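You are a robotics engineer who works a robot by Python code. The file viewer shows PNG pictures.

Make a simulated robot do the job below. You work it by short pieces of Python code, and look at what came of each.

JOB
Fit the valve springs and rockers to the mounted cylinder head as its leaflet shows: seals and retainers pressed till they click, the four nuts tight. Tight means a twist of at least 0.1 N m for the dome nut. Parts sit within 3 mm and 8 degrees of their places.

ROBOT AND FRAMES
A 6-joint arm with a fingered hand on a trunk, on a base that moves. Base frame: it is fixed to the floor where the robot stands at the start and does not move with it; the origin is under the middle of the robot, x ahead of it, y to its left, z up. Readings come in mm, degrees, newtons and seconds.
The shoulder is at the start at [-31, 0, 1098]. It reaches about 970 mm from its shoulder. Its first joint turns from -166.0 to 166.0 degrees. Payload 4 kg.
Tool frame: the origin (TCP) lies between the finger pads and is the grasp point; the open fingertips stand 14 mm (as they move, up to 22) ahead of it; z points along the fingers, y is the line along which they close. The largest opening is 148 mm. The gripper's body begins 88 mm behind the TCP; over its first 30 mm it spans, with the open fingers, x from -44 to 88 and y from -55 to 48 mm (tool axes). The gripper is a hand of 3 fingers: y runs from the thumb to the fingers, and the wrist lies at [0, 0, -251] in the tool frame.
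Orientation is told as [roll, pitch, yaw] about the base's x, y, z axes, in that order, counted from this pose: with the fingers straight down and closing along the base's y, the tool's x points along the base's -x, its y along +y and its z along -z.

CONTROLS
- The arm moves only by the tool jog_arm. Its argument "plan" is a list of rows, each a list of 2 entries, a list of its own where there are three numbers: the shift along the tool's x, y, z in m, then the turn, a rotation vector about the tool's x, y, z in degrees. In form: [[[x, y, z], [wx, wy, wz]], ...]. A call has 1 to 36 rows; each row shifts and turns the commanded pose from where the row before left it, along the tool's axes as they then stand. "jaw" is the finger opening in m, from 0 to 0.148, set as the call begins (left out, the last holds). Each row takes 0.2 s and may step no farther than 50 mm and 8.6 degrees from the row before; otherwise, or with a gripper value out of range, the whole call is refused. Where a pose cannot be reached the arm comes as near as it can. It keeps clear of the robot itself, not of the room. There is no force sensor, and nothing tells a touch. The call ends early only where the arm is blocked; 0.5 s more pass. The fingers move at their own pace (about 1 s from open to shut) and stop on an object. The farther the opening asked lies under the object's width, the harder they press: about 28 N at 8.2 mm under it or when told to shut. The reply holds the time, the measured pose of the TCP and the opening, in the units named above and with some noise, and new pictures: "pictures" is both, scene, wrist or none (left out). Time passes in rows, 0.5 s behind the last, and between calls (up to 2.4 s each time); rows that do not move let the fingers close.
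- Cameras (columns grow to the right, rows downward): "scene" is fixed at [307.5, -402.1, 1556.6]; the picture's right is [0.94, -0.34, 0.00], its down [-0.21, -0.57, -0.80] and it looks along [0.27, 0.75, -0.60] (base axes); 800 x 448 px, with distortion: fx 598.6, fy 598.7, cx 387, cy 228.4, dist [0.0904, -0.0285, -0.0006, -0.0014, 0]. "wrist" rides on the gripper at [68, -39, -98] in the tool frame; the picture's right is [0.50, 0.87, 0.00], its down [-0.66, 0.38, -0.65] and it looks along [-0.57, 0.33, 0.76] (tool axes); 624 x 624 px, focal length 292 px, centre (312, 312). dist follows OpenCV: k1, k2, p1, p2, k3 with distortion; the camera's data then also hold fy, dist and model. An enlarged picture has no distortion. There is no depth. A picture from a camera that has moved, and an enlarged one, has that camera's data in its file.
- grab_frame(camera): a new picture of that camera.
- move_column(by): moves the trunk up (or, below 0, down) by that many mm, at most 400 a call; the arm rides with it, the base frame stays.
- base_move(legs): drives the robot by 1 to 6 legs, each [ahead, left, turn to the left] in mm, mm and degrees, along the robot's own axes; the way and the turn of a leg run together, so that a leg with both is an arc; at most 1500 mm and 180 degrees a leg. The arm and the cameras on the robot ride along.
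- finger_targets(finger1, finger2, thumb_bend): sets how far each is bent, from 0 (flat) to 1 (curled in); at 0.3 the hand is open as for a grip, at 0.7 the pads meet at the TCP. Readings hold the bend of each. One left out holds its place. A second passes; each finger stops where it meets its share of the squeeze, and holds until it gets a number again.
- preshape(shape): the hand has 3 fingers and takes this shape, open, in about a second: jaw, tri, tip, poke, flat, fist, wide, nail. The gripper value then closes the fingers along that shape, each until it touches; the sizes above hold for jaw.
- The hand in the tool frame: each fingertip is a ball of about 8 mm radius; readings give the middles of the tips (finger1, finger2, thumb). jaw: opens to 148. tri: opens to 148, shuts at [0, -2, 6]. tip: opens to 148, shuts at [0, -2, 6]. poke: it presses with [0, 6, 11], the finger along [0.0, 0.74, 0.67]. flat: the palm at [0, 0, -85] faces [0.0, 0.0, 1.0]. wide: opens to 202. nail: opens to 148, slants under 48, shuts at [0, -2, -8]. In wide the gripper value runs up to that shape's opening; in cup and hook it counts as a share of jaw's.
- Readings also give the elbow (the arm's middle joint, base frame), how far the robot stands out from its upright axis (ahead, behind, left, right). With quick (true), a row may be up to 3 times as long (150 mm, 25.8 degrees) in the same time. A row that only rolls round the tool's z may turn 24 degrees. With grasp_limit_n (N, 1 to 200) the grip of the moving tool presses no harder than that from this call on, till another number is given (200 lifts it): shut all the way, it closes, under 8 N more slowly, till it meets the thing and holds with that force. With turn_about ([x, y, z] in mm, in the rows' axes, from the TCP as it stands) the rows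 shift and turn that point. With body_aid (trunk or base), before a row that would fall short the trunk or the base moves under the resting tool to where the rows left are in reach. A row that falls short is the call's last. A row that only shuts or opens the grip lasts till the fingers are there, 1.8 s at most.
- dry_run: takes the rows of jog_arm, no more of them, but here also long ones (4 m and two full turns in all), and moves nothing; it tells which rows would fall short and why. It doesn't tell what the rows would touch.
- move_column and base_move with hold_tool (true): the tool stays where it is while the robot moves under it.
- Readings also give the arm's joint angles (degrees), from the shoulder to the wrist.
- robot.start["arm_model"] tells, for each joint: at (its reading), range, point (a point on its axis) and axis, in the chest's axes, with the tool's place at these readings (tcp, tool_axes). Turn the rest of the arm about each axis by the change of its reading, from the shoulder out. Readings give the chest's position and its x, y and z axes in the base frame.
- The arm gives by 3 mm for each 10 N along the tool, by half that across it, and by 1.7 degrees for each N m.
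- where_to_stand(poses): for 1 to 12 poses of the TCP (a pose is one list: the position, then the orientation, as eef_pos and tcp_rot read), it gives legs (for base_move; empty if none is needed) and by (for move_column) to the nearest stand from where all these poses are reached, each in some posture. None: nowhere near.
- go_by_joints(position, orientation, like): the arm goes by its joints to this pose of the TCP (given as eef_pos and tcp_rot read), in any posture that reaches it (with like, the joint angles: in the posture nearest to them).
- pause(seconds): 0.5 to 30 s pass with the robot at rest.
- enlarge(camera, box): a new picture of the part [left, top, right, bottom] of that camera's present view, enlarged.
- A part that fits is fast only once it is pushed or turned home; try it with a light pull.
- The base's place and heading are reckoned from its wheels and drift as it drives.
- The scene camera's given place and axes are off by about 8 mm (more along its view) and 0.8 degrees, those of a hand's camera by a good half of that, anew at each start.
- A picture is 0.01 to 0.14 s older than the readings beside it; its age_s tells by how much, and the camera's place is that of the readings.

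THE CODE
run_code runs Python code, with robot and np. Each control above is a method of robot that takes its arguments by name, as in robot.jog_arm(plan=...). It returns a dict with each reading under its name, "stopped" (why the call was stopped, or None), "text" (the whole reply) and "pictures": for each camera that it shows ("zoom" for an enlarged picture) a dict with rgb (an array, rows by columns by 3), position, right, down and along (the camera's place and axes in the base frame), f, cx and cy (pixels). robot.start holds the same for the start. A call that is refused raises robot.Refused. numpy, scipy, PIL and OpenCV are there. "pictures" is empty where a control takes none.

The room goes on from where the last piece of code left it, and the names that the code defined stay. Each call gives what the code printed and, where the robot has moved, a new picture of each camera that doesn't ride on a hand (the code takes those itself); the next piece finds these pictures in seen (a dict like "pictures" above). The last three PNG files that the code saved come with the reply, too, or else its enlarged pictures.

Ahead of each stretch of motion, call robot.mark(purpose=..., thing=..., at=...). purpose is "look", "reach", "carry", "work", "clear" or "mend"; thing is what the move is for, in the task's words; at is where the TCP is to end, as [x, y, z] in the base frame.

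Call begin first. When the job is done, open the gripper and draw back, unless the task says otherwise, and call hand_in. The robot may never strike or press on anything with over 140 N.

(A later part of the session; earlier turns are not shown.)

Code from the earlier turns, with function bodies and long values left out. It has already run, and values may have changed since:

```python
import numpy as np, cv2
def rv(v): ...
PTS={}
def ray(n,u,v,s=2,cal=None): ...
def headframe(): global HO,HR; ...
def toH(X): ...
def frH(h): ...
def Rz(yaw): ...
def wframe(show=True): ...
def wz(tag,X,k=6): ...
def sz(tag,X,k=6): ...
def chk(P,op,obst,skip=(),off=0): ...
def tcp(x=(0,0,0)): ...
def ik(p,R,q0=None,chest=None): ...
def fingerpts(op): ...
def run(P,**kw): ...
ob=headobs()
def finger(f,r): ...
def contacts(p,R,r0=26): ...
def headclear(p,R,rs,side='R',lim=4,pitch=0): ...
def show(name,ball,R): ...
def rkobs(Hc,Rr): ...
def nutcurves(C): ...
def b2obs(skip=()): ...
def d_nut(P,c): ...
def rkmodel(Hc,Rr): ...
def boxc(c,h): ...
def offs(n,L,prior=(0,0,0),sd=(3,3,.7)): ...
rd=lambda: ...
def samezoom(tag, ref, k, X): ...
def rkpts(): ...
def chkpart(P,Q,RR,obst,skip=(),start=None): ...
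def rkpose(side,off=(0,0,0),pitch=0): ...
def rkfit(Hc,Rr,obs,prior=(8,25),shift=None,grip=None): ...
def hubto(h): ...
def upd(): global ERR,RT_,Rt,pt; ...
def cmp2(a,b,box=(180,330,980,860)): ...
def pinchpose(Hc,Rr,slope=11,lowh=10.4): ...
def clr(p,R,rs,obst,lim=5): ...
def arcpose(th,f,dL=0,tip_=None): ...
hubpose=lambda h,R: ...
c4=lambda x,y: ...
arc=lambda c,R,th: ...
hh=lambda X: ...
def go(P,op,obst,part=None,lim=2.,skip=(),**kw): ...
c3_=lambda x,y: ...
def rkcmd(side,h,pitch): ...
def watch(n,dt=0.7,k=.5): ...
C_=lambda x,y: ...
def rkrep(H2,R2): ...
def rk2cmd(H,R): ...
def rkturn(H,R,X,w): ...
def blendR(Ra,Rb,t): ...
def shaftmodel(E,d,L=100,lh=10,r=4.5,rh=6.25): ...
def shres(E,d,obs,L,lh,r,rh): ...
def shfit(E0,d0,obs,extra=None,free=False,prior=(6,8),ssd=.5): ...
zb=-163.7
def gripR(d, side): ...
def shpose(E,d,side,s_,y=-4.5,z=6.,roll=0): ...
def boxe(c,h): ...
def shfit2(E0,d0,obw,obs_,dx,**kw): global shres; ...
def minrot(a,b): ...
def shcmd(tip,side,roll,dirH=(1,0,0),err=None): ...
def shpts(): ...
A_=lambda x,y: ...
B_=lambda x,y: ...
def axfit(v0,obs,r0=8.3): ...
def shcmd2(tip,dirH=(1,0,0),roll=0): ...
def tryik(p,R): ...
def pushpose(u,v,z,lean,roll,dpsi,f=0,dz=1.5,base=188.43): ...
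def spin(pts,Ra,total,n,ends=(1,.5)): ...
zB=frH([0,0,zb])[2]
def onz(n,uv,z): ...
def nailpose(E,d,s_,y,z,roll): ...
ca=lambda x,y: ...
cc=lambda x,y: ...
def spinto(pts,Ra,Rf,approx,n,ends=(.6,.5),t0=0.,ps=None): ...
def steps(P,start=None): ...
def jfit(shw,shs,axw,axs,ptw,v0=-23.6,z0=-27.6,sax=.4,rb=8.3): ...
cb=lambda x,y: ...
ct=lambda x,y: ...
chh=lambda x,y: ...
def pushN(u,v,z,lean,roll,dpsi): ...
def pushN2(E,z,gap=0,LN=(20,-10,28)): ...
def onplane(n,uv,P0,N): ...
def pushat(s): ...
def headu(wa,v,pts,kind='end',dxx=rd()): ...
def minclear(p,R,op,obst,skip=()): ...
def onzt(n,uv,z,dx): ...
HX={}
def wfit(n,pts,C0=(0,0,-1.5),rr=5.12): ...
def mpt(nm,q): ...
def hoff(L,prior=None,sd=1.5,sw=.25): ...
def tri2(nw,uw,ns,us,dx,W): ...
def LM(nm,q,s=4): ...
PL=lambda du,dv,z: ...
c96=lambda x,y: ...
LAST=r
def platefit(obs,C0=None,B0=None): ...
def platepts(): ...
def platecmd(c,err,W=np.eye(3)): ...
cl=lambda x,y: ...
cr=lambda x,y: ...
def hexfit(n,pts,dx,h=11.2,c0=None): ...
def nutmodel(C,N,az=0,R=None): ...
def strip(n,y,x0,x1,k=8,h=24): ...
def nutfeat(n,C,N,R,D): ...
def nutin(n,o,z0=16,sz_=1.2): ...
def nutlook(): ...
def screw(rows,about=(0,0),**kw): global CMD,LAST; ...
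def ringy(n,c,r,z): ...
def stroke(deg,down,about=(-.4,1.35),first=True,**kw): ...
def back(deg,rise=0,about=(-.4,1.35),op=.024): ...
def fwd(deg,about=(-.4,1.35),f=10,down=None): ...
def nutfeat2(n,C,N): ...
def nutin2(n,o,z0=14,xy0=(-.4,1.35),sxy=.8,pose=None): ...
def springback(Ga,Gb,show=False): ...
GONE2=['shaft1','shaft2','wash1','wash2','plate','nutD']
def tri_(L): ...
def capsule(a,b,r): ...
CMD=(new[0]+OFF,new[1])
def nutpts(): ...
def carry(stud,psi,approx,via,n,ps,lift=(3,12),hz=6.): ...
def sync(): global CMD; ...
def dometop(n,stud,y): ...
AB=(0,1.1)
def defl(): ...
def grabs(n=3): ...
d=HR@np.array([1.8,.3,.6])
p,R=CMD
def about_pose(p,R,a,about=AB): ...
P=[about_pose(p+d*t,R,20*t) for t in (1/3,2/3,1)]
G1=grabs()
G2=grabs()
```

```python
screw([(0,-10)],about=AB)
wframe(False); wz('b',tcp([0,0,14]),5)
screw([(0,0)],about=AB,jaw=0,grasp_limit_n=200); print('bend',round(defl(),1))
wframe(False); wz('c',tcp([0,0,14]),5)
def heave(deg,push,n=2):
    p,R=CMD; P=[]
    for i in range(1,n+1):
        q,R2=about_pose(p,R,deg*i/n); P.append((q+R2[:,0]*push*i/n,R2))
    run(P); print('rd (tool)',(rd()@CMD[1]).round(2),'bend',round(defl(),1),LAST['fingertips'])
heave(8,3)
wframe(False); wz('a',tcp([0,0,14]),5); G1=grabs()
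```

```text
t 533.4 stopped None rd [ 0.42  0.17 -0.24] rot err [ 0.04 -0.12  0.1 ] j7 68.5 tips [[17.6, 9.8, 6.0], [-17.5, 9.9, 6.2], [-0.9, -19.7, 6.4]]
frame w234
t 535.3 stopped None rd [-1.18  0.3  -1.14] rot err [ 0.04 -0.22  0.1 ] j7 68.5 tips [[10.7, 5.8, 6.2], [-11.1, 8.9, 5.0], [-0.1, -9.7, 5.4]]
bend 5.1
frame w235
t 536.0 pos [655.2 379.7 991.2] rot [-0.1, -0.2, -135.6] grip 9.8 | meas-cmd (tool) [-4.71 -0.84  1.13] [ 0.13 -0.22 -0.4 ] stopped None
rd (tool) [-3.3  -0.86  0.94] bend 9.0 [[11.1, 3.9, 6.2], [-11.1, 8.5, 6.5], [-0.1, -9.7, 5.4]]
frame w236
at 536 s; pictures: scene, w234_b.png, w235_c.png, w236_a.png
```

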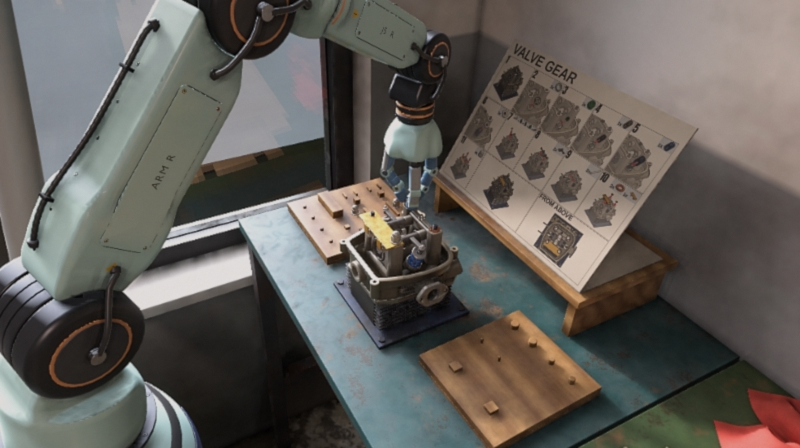

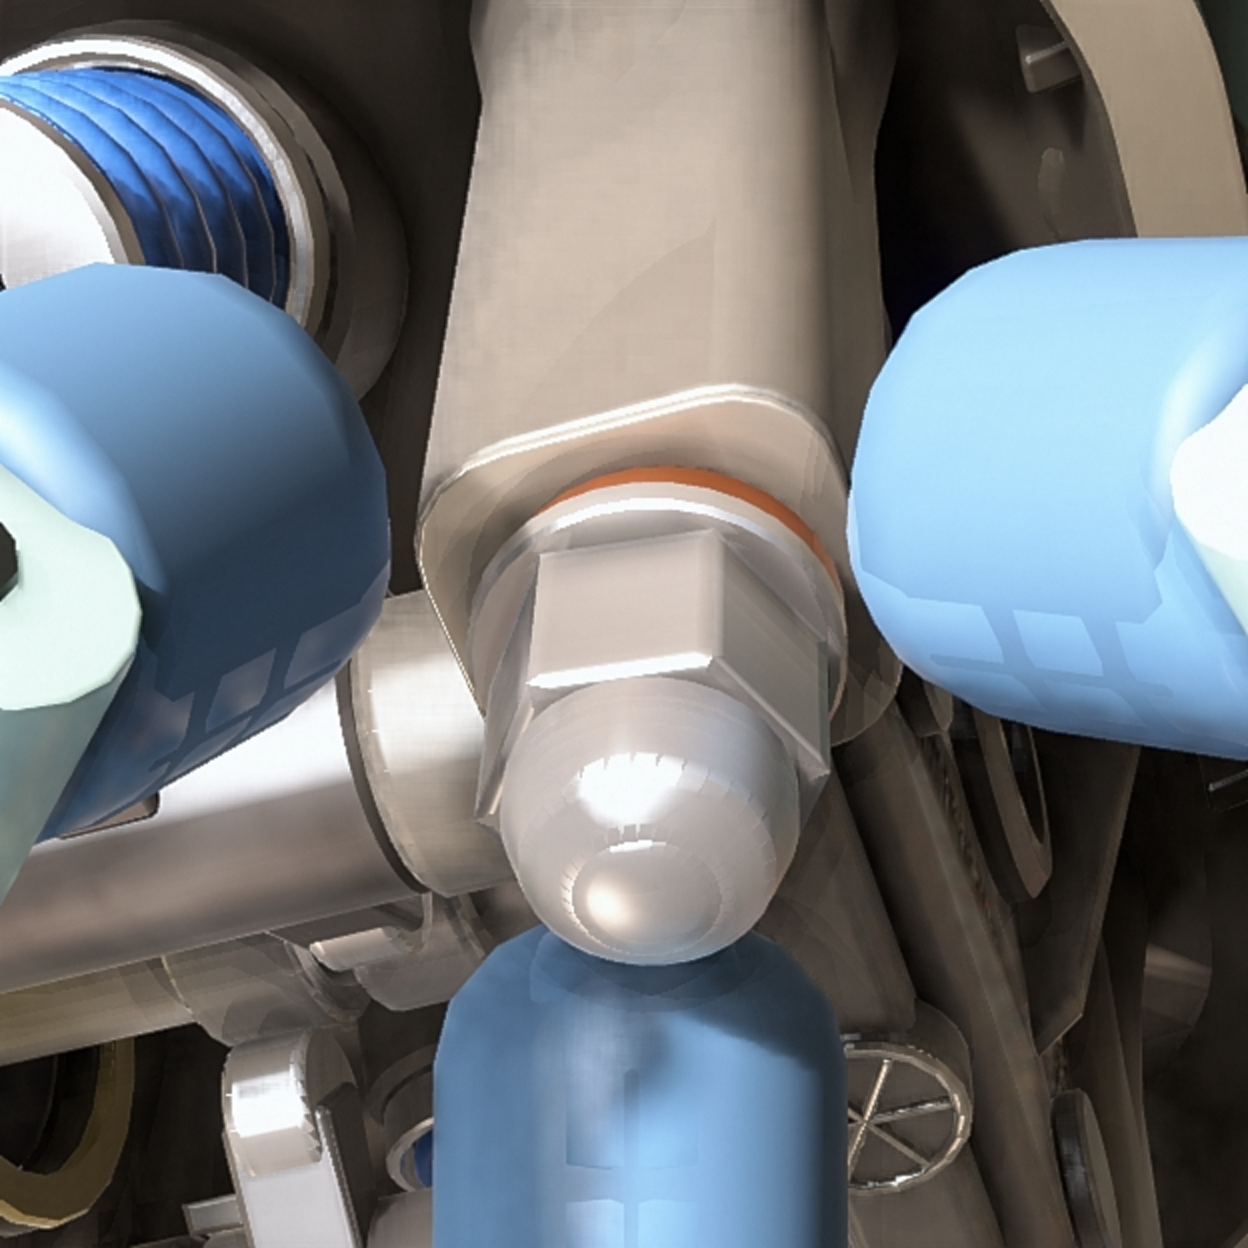

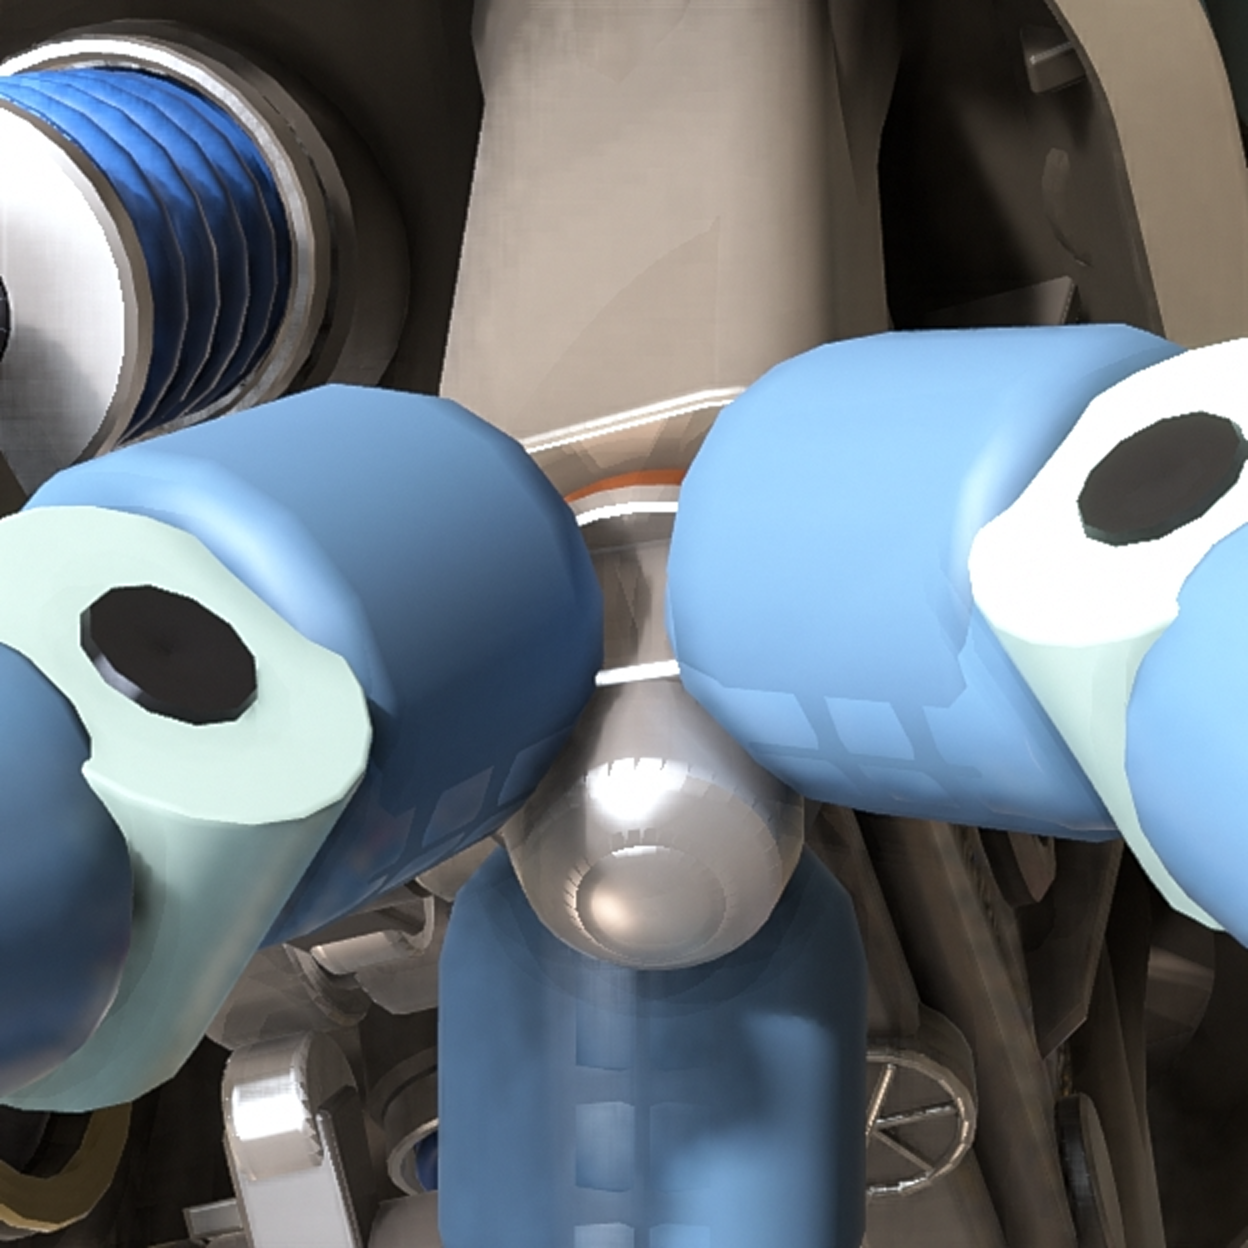

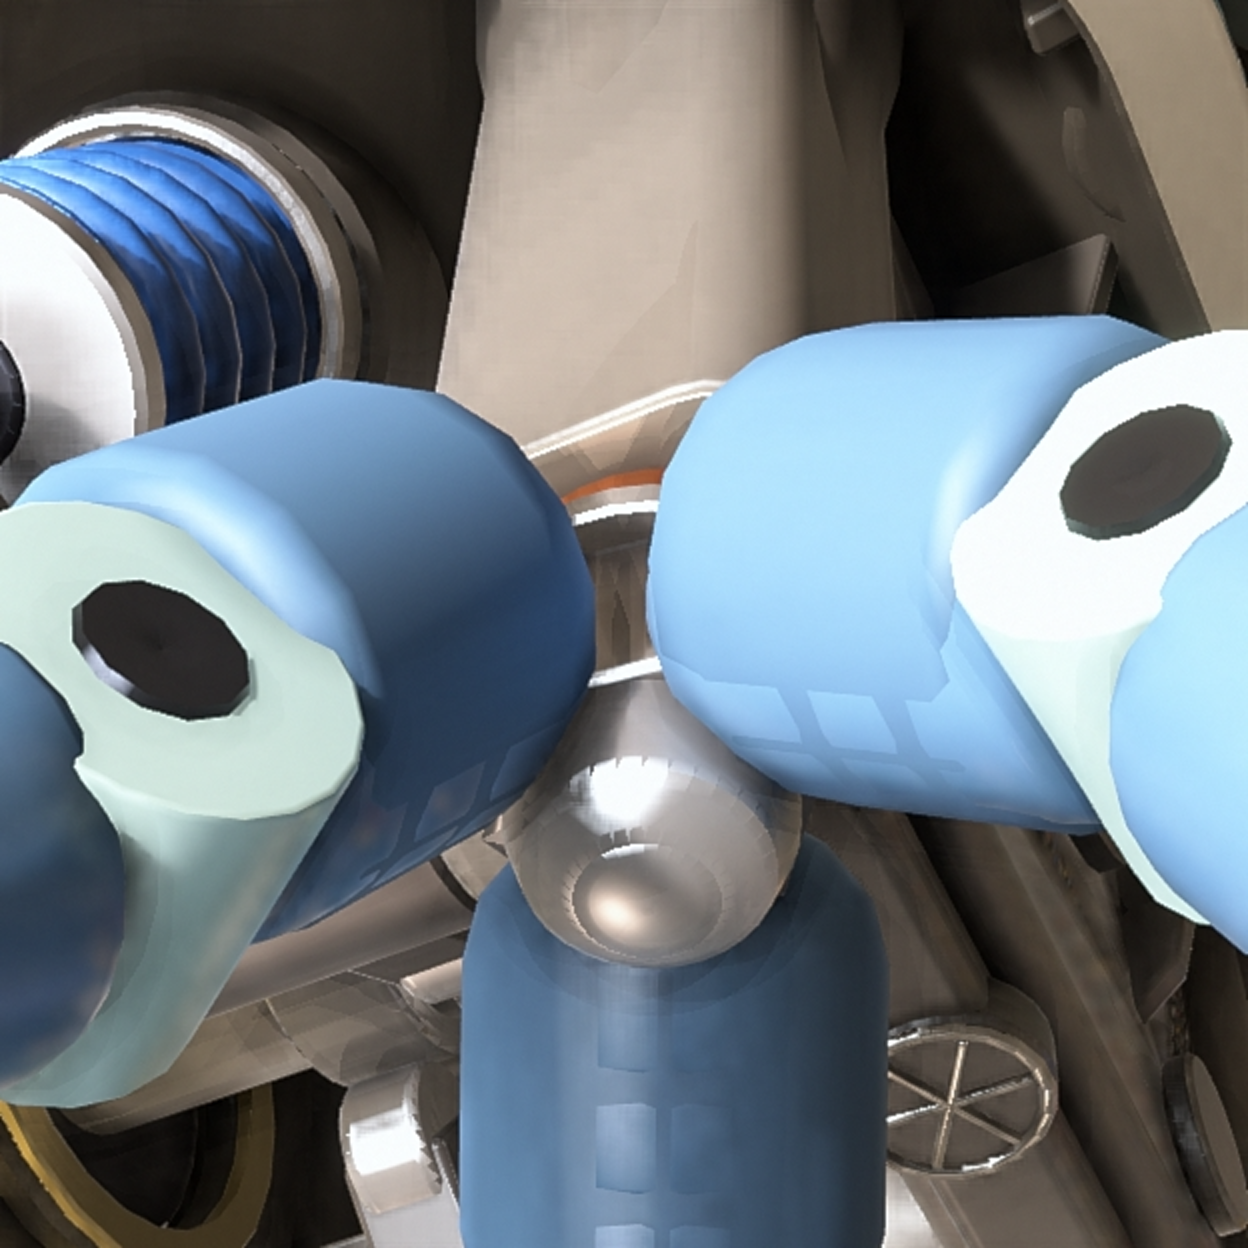

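```python
robot.mark(purpose='clear',thing='second dome nut',at=CMD[0].round(1).tolist())
screw([(0,0)],about=AB,jaw=0.033)
G2=grabs()
np.set_printoptions(precision=3); springback(G1,G2); np.set_printoptions(precision=2)
wframe(False); wz('a',tcp([0,0,14]),5); sz('s',PTS['studFL']+[0,0,8],6)
```

```text
t 537.9 stopped None rd [0.29 0.39 1.16] rot err [ 0.13 -0.02 -0.3 ] j7 75.8 tips [[21.4, 11.6, 5.4], [-20.3, 12.3, 6.4], [-0.5, -25.5, 5.7]]
328 points; turn of the hand on release (tool axes, deg) [-0.042  0.341  0.224] sd [0.007 0.009 0.012] median res 0.086
frame w237
s131_s
at 538 s; pictures: scene, w237_a.png, s131_s.png
```

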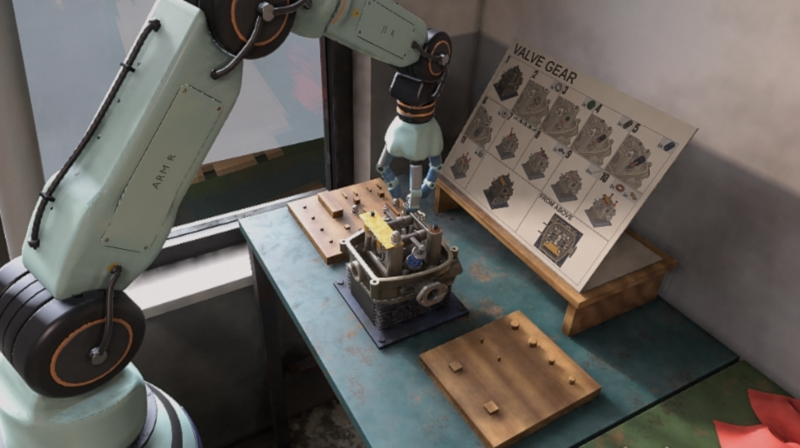

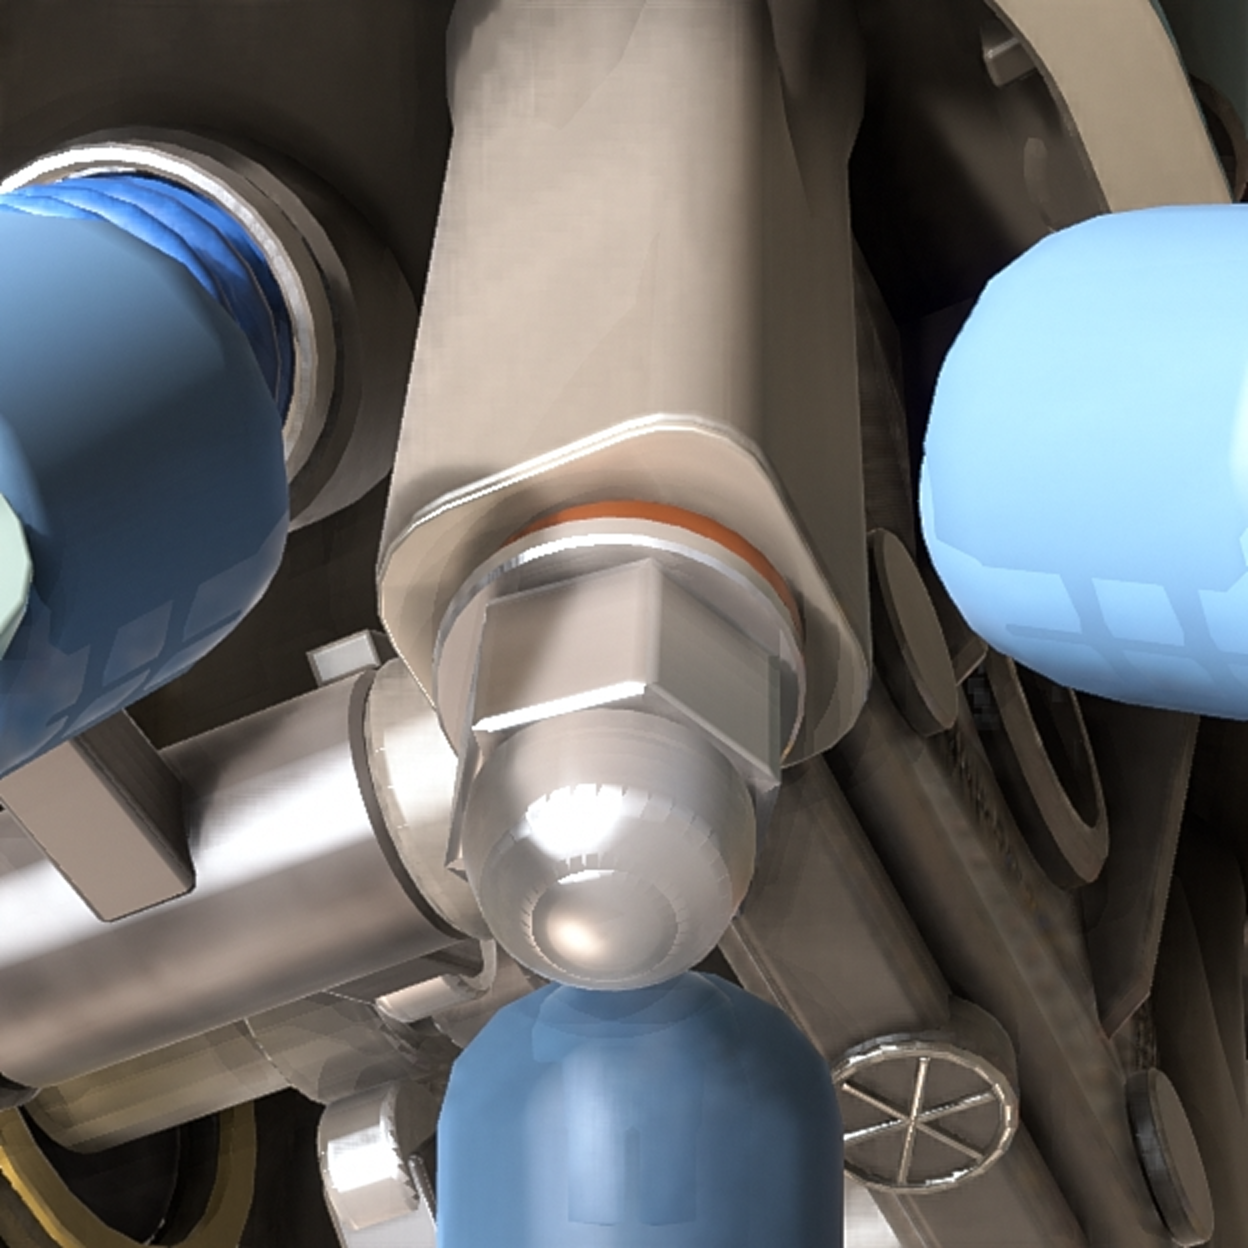

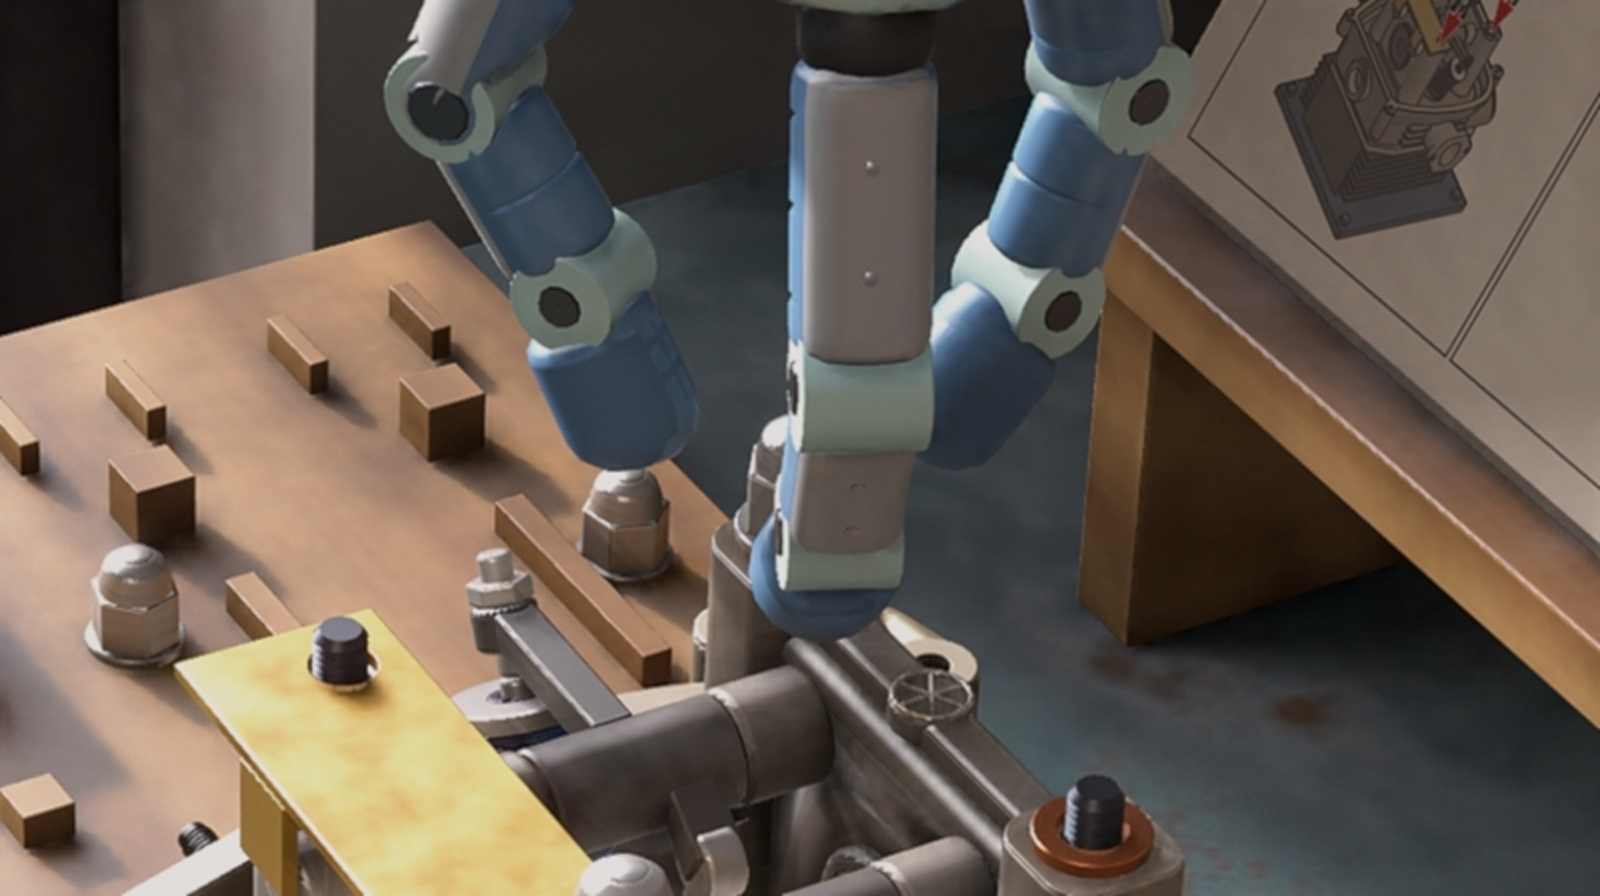

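```python
sync()
ob['fitFL']=lambda P:d_nut(toH(P),[37.04,40.02,-7.0]); B2={**ob,**b2obs(tuple(GONE2))}
Rf=Rz(376); uv=HX['nutA'][:2]+[1,1.5]
hov=frH([uv[0],uv[1],zb+43])-Rf@np.array([-.4,1.3,0]); c0=toH(CMD[0])
pts=[CMD[0],frH([c0[0],c0[1]+5,34]),frH([38,110,42]),frH([38,205,0]),frH([38,252,-62]),hov]
P=spinto(pts,CMD[1],Rf,-152,19,ends=(.8,.5),ps=[0,.13,.37,.62,.83,1])
steps(P); print(np.array([toH(p) for p,R in P]).round(0).tolist())
chk(P,27,B2); print(ik(*P[-1],q0=[-40,45,0,70,0,55,-56]))
robot.mark(purpose='reach',thing='third dome nut',at=hov.round(1).tolist())
go(P,27,B2,jaw=0.027,lim=1.5)
print((rd()@HR).round(2),LAST['joint angles'])
wframe(True); wz('a',frH([uv[0],uv[1],zb+10]),4)
```

```text
drift [ 0.1   0.09 -0.02] CMD [39.58 44.87  9.01]
[[40.0, 44.0, 19.0], [40.0, 47.0, 29.0], [39.0, 53.0, 37.0], [39.0, 63.0, 42.0], [39.0, 76.0, 45.0], [38.0, 93.0, 45.0], [38.0, 111.0, 42.0], [38.0, 130.0, 37.0], [38.0, 152.0, 29.0], [38.0, 175.0, 19.0], [38.0, 195.0, 7.0], [38.0, 213.0, -6.0], [38.0, 228.0, -21.0], [38.0, 240.0, -38.0], [38.0, 249.0, -55.0], [38.0, 255.0, -73.0], [38.0, 259.0, -92.0], [38.0, 259.0, -111.0], [38.0, 258.0, -121.0]]
rows 19 least clearance (0.6, 'fitFL:f1.0', 0)
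(array([-45.1,  51.8,   0. ,  63. ,  -7.4,  59.1, -57.3]), 0.0)
rows 19 least clearance (0.6, 'fitFL:f1.0', 0)
Traceback (most recent call last):
  File "code492", line 10, in <module>
    go(P,27,B2,jaw=0.027,lim=1.5)
    ~~^^^^^^^^^^^^^^^^^^^^^^^^^^^
  File "code274", line 4, in go
    if min(a,b_)<lim: raise RuntimeError('too close')
                      ^^^^^^^^^^^^^^^^^^^^^^^^^^^^^^^
RuntimeError: too close
at 538 s; pictures: scene
```

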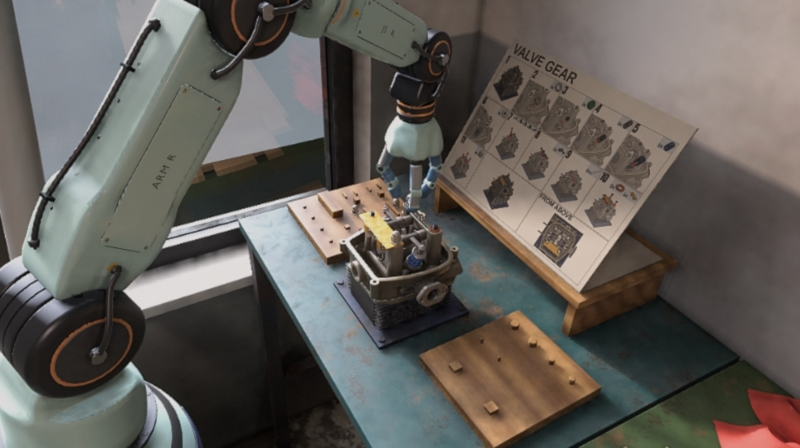

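```python
pts=[CMD[0],frH([37.5,45,34]),frH([37.5,105,43]),frH([38,205,0]),frH([38,252,-62]),hov]
P=spinto(pts,CMD[1],Rf,-152,19,ends=(.8,.5),ps=[0,.13,.37,.62,.83,1])
steps(P); print(np.array([toH(p) for p,R in P[:4]]).round(0).tolist())
robot.mark(purpose='reach',thing='third dome nut',at=hov.round(1).tolist())
go(P,28,B2,jaw=0.028,lim=1.)
print((rd()@HR).round(2),LAST['joint angles'])
wframe(True); wz('a',frH([uv[0],uv[1],zb+10]),4)
```

```text
[[39.0, 42.0, 19.0], [38.0, 43.0, 29.0], [37.0, 48.0, 37.0], [37.0, 57.0, 42.0]]
rows 19 least clearance (1.7, 'fitFL:f1.0', 0)
t 542.1 pos [624.6 590.9 862.1] rot [0.2, -0.1, 16.0] grip 28.0 | meas-cmd (tool) [ 1.97 -1.15  0.51] [-0.2 -0.1 -0. ] stopped None
[-0.66 -0.56 -0.31] [-45.1, 51.7, 0.0, 63.6, -7.4, 58.4, -57.1]
frame w238
at 542 s; pictures: scene, w238.png, w238_a.png
```

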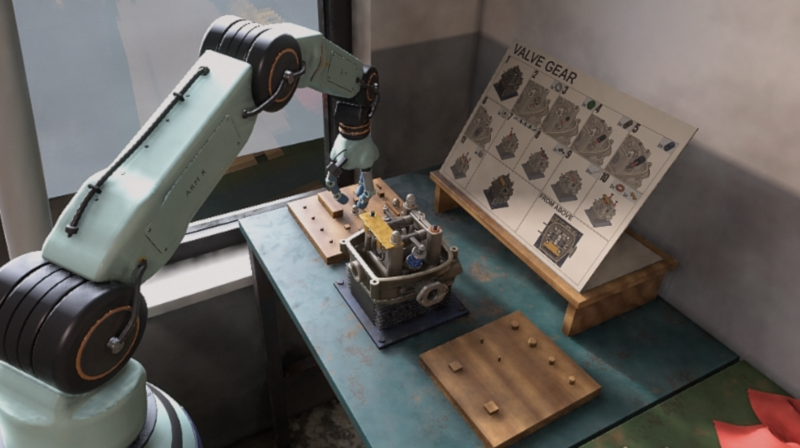

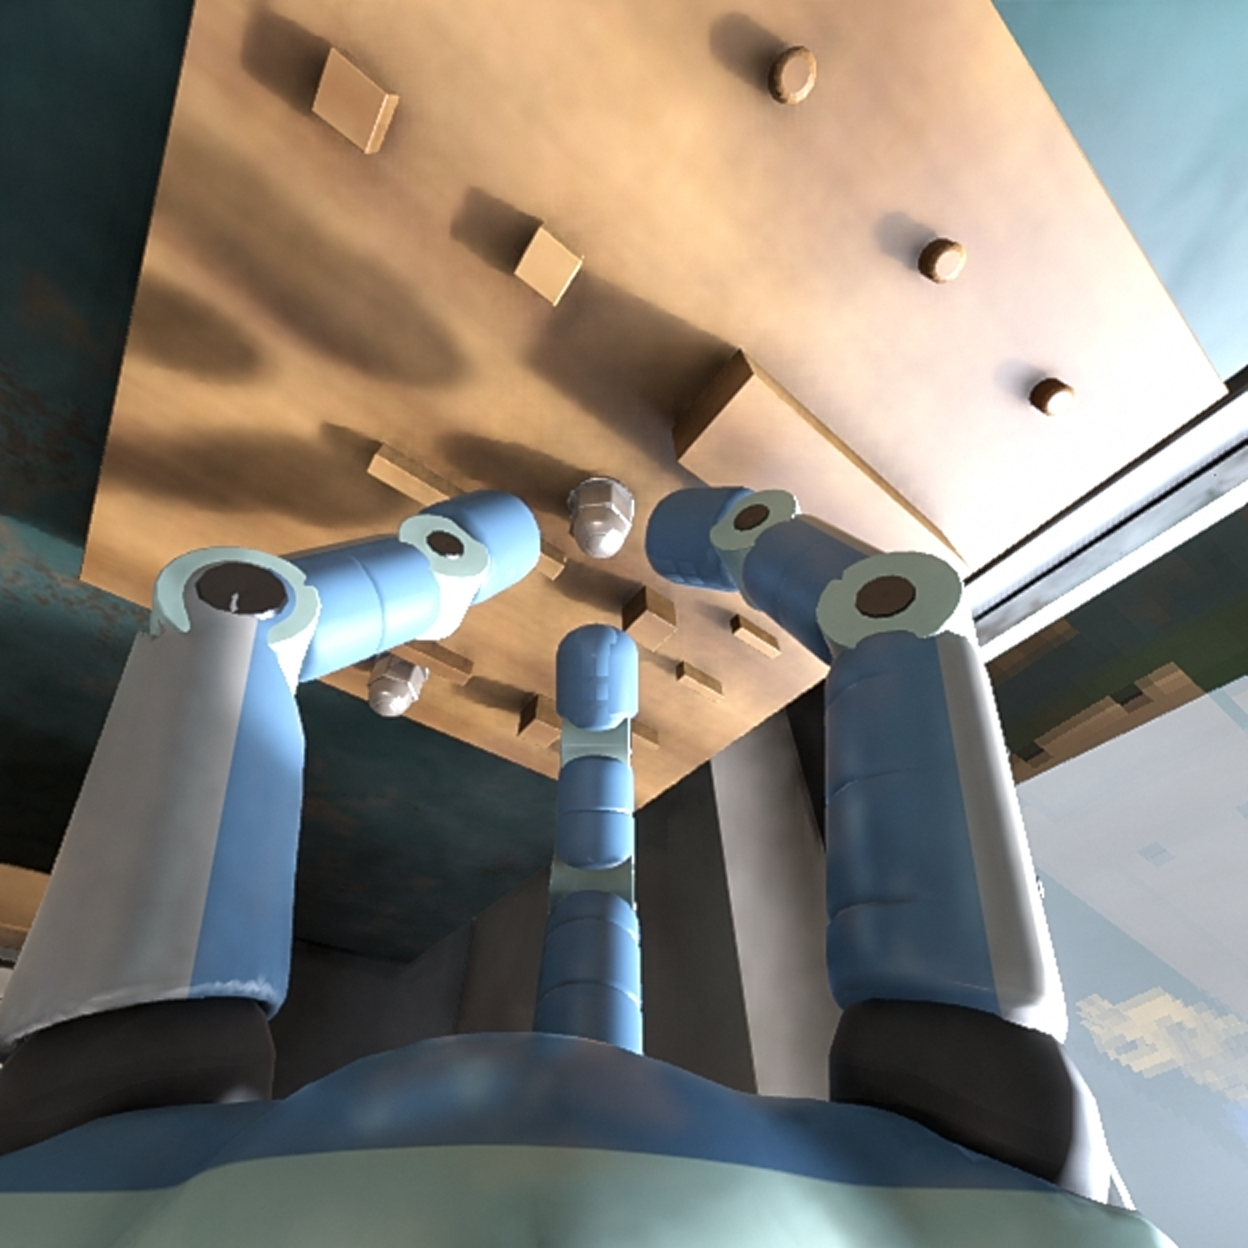

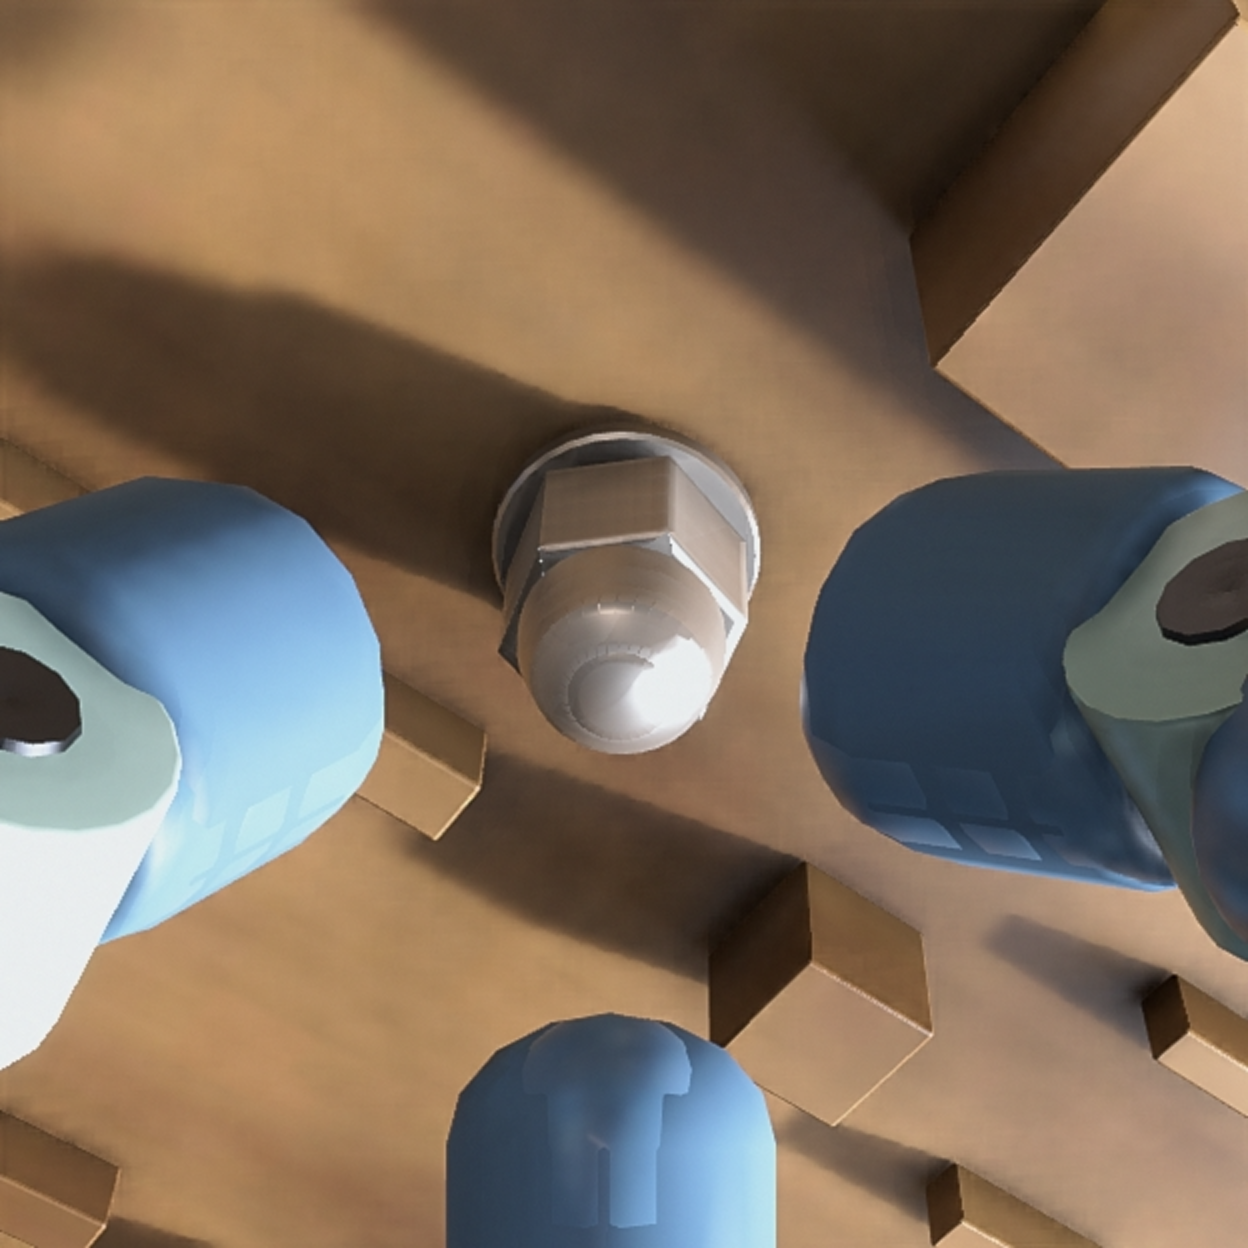

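```python
N2=nutin2('w238_a',[518,725,753,492,760,423],z0=43,xy0=(0,1),sxy=4)
Xn=CMD[0]+CMD[1]@N2; print(toH(Xn))
zbt=Xn[2]
def corner(n,base,top):
    c,d=ray(n,*base); B=c+d*(zbt-c[2])/d[2]; c,d=ray(n,*top); t=(B-c)[:2]@d[:2]/(d[:2]@d[:2]); T=c+d*t
    r=(B-Xn)@CMD[1]; print('H',toH(B).round(1),'height',round(T[2]-zbt,1),'from nut, tool',r[:2].round(1),'r',round(np.hypot(*r[:2]),1),'az',round(np.degrees(np.arctan2(r[1],r[0]))))
    return B,T
corner('w238_a',(908,237),(933,366)); corner('w238_a',(487,735),(483,783)); corner('w238_a',(805,862),(812,962)); corner('w238_a',(710,947),(712,1040))
h=hexfit('w238_a',[(540,549),(671,536),(748,621),(501,651)],Xn*0,h=11.2+zbt-zB,c0=toH(Xn)[:2])
for ps in range(366,390,3):
    R=Rz(ps); p=Xn-R@np.array([-.2,1.1,15.2]); print(ps,{k:minclear(p,R,24,{k:B2[k]})[0] for k in('bar1','adjblk1','blk','blkE')})
```

```text
nut base in tool [-0.56  1.3  43.12] sd [0.25 0.13 0.46] res [ 0.1  0.1 -0.6 -0.9  0.8  0.6]
[  38.02  258.88 -163.82]
H [   9.9  259.9 -163.8] height 18.3 from nut, tool [27.8  4.7] r 28.2 az 10
H [  56.5  259.9 -163.8] height 6.0 from nut, tool [-18.4  -1.4] r 18.5 az -176
H [  51.3  285.4 -163.8] height 11.9 from nut, tool [-16.7  24.5] r 29.7 az 124
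H [  62.2  284.7 -163.8] height 11.0 from nut, tool [-27.4  22.4] r 35.4 az 141
hex centre [ 38.11 259.06] R 8.06 corner az 15.4 rms 0.09
366 {'bar1': -0.2, 'adjblk1': 6.1, 'blk': 29.1, 'blkE': 50.0}
369 {'bar1': 0.7, 'adjblk1': 4.8, 'blk': 30.2, 'blkE': 51.1}
372 {'bar1': 1.6, 'adjblk1': 3.6, 'blk': 31.4, 'blkE': 52.4}
375 {'bar1': 2.5, 'adjblk1': 2.5, 'blk': 32.6, 'blkE': 53.7}
378 {'bar1': 3.4, 'adjblk1': 1.6, 'blk': 33.7, 'blkE': 55.1}
381 {'bar1': 4.3, 'adjblk1': 0.7, 'blk': 34.9, 'blkE': 56.5}
384 {'bar1': 5.3, 'adjblk1': -0.2, 'blk': 36.1, 'blkE': 58.0}
387 {'bar1': 4.5, 'adjblk1': -0.9, 'blk': 35.4, 'blkE': 59.5}
at 542 s; pictures: none, as the robot has not moved
```

```python
def boxo(lo,hi):
    lo=np.array(lo,float); hi=np.array(hi,float); c=(lo+hi)/2; h_=(hi-lo)/2
    def f(P):
        q=np.abs(toH(P)-c)-h_; return np.linalg.norm(np.maximum(q,0),axis=-1)+np.minimum(q.max(-1),0)
    return f
NA={'rest':boxo([-9,259.9,-170],[9.9,330,-163.8+18.3]),'bar':boxo([56.5,205,-170],[61.5,259.9,-163.8+6]),'adj':boxo([51.3,285,-170],[62.5,297,-163.8+11.9])}
Q,RR=fingerpts(24); m=(Q[:,1]<0)&(abs(Q[:,0])<1)&(Q[:,2]>-30); print(np.c_[Q[m],RR[m]].round(1))
for op in (24,21):
  for hz in (15.2,17,19):
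    out=[]
    for ps in range(330,450,5):
        R=Rz(ps); p=Xn-R@np.array([-.2,1.1,hz]); c=minclear(p,R,op,NA); out.append((ps,)+c)
    print(op,hz,sorted(out,key=lambda t:-t[1])[:5])
```

```text
[[ -0.  -20.    6.    8. ]
 [ -0.  -21.    4.2   8.1]
 [ -0.  -22.    2.5   8.2]
 [ -0.  -23.    0.7   8.3]
 [ -0.  -24.   -1.1   8.4]
 [ -0.  -25.   -2.8   8.5]
 [ -0.  -26.   -4.6   8.5]
 [ -0.  -27.   -6.3   8.6]
 [ -0.  -28.   -8.1   8.7]
 [ -0.  -29.   -9.9   8.8]
 [ -0.  -30.  -11.6   8.9]
 [ -0.  -31.  -13.4   9. ]
 [ -0.  -31.  -13.4   9. ]
 [ -0.  -32.8 -15.8   9.1]
 [ -0.  -34.7 -18.2   9.3]
 [ -0.  -36.5 -20.6   9.4]
 [ -0.  -38.4 -23.    9.5]
 [ -0.  -40.2 -25.3   9.7]
 [ -0.  -42.1 -27.7   9.8]]
24 15.2 [(410, -2.7, 'adj'), (415, -3.4, 'bar'), (405, -3.7, 'adj'), (350, -4.2, 'bar'), (420, -4.2, 'bar')]
24 17 [(410, -1.6, 'adj'), (415, -2.0, 'bar'), (350, -2.6, 'bar'), (420, -2.6, 'bar'), (425, -2.9, 'bar')]
24 19 [(415, -0.3, 'bar'), (410, -0.6, 'rest'), (350, -0.7, 'bar'), (420, -0.7, 'bar'), (330, -1.0, 'bar')]
21 15.2 [(410, -2.1, 'adj'), (415, -2.6, 'bar'), (405, -3.3, 'rest'), (420, -3.5, 'bar'), (355, -3.7, 'rest')]
21 17 [(410, -0.9, 'adj'), (415, -1.4, 'bar'), (420, -2.1, 'bar'), (355, -2.5, 'rest'), (425, -2.5, 'bar')]
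21 19 [(415, 0.2, 'bar'), (420, -0.3, 'bar'), (410, -0.5, 'rest'), (425, -0.7, 'bar'), (350, -0.8, 'bar')]
at 542 s; pictures: none, as the robot has not moved
```

```python
for op in (22,19):
  for hz in (15.2,17,18.5,20,21):
    out=[]
    for ps in range(180,540,4):
        R=Rz(ps); p=Xn-R@np.array([-.2,1.1,hz]); c=minclear(p,R,op,NA); out.append((ps,)+c)
    o=sorted(out,key=lambda t:-t[1]); seen_=[]; 
    for t in o:
        if all(abs(t[0]-s[0])>20 for s in seen_): seen_.append(t)
        if len(seen_)==5: break
    print(op,hz,seen_)
```

```text
22 15.2 [(292, -1.0, 'bar'), (240, -1.1, 'rest'), (532, -2.2, 'bar'), (412, -2.3, 'bar'), (476, -3.1, 'rest')]
22 17 [(240, -0.2, 'rest'), (296, -0.5, 'bar'), (412, -1.1, 'bar'), (536, -1.6, 'bar'), (472, -1.9, 'bar')]
22 18.5 [(236, 0.6, 'bar'), (296, 0.5, 'bar'), (412, 0.0, 'bar'), (536, -0.4, 'bar'), (472, -0.6, 'bar')]
22 20 [(236, 1.8, 'bar'), (296, 1.6, 'rest'), (416, 0.8, 'bar'), (472, 0.7, 'bar'), (180, 0.6, 'bar')]
22 21 [(236, 2.6, 'rest'), (300, 2.1, 'bar'), (416, 1.7, 'bar'), (472, 1.6, 'bar'), (180, 1.5, 'bar')]
19 15.2 [(240, -0.4, 'bar'), (292, -0.7, 'rest'), (412, -1.4, 'bar'), (532, -1.9, 'rest'), (476, -2.5, 'bar')]
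19 17 [(240, 0.5, 'bar'), (296, 0.3, 'bar'), (412, -0.4, 'bar'), (536, -0.9, 'bar'), (180, -1.3, 'bar')]
19 18.5 [(240, 1.3, 'rest'), (296, 1.3, 'bar'), (412, 0.4, 'rest'), (536, 0.3, 'bar'), (180, -0.2, 'bar')]
19 20 [(240, 2.0, 'rest'), (296, 1.9, 'rest'), (416, 1.4, 'bar'), (180, 1.1, 'bar'), (476, 0.8, 'rest')]
19 21 [(300, 2.7, 'bar'), (236, 2.6, 'bar'), (416, 2.2, 'bar'), (180, 2.0, 'bar'), (472, 1.5, 'bar')]
at 542 s; pictures: none, as the robot has not moved
```

```python
for ps in (412,415,418,421):
    R=Rz(ps); p=Xn-R@np.array([-.2,1.1,21.7]); print(ps,{k:minclear(p,R,20,{k:NA[k]})[0] for k in NA})
Rf=Rz(416); tgt=Xn-Rf@np.array([-.2,1.1,21.7]); p0,Ra=CMD
hs=[19.5,18,16,13.5,10.5,5,0]; ts=[.2,.4,.6,.8,1,1,1]
P=[((p0+(tgt-p0)*min(1,t*1.2))*[1,1,0]+[0,0,tgt[2]+h_],blendR(Ra,Rf,t)) for h_,t in zip(hs,ts)]
robot.mark(purpose='reach',thing='third dome nut',at=tgt.round(1).tolist())
go(P,20,NA,jaw=0.020,lim=1.5); print((rd()@HR).round(2),LAST['fingertips'])
wframe(False); wz('a',tcp([0,0,18]),4); sz('s',Xn+[0,0,10],6)
```

```text
412 {'rest': 1.2, 'bar': 3.1, 'adj': 3.1}
415 {'rest': 2.4, 'bar': 2.8, 'adj': 3.5}
418 {'rest': 3.6, 'bar': 2.5, 'adj': 4.2}
421 {'rest': 4.8, 'bar': 2.3, 'adj': 4.9}
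rows 7 least clearance (2.7, 'bar:f2.0', 6)
t 543.9 pos [625.4 592.8 842. ] rot [0.1, 0.0, 56.0] grip 20.2 | meas-cmd (tool) [ 1.29  1.24 -0.81] [-0.1 -0.   0. ] stopped None
[-0.65  0.73  1.01] [[15.8, 8.2, 6.5], [-14.6, 9.5, 5.3], [0.0, -18.5, 5.7]]
frame w239
s132_s
at 544 s; pictures: scene, w239_a.png, s132_s.png
```

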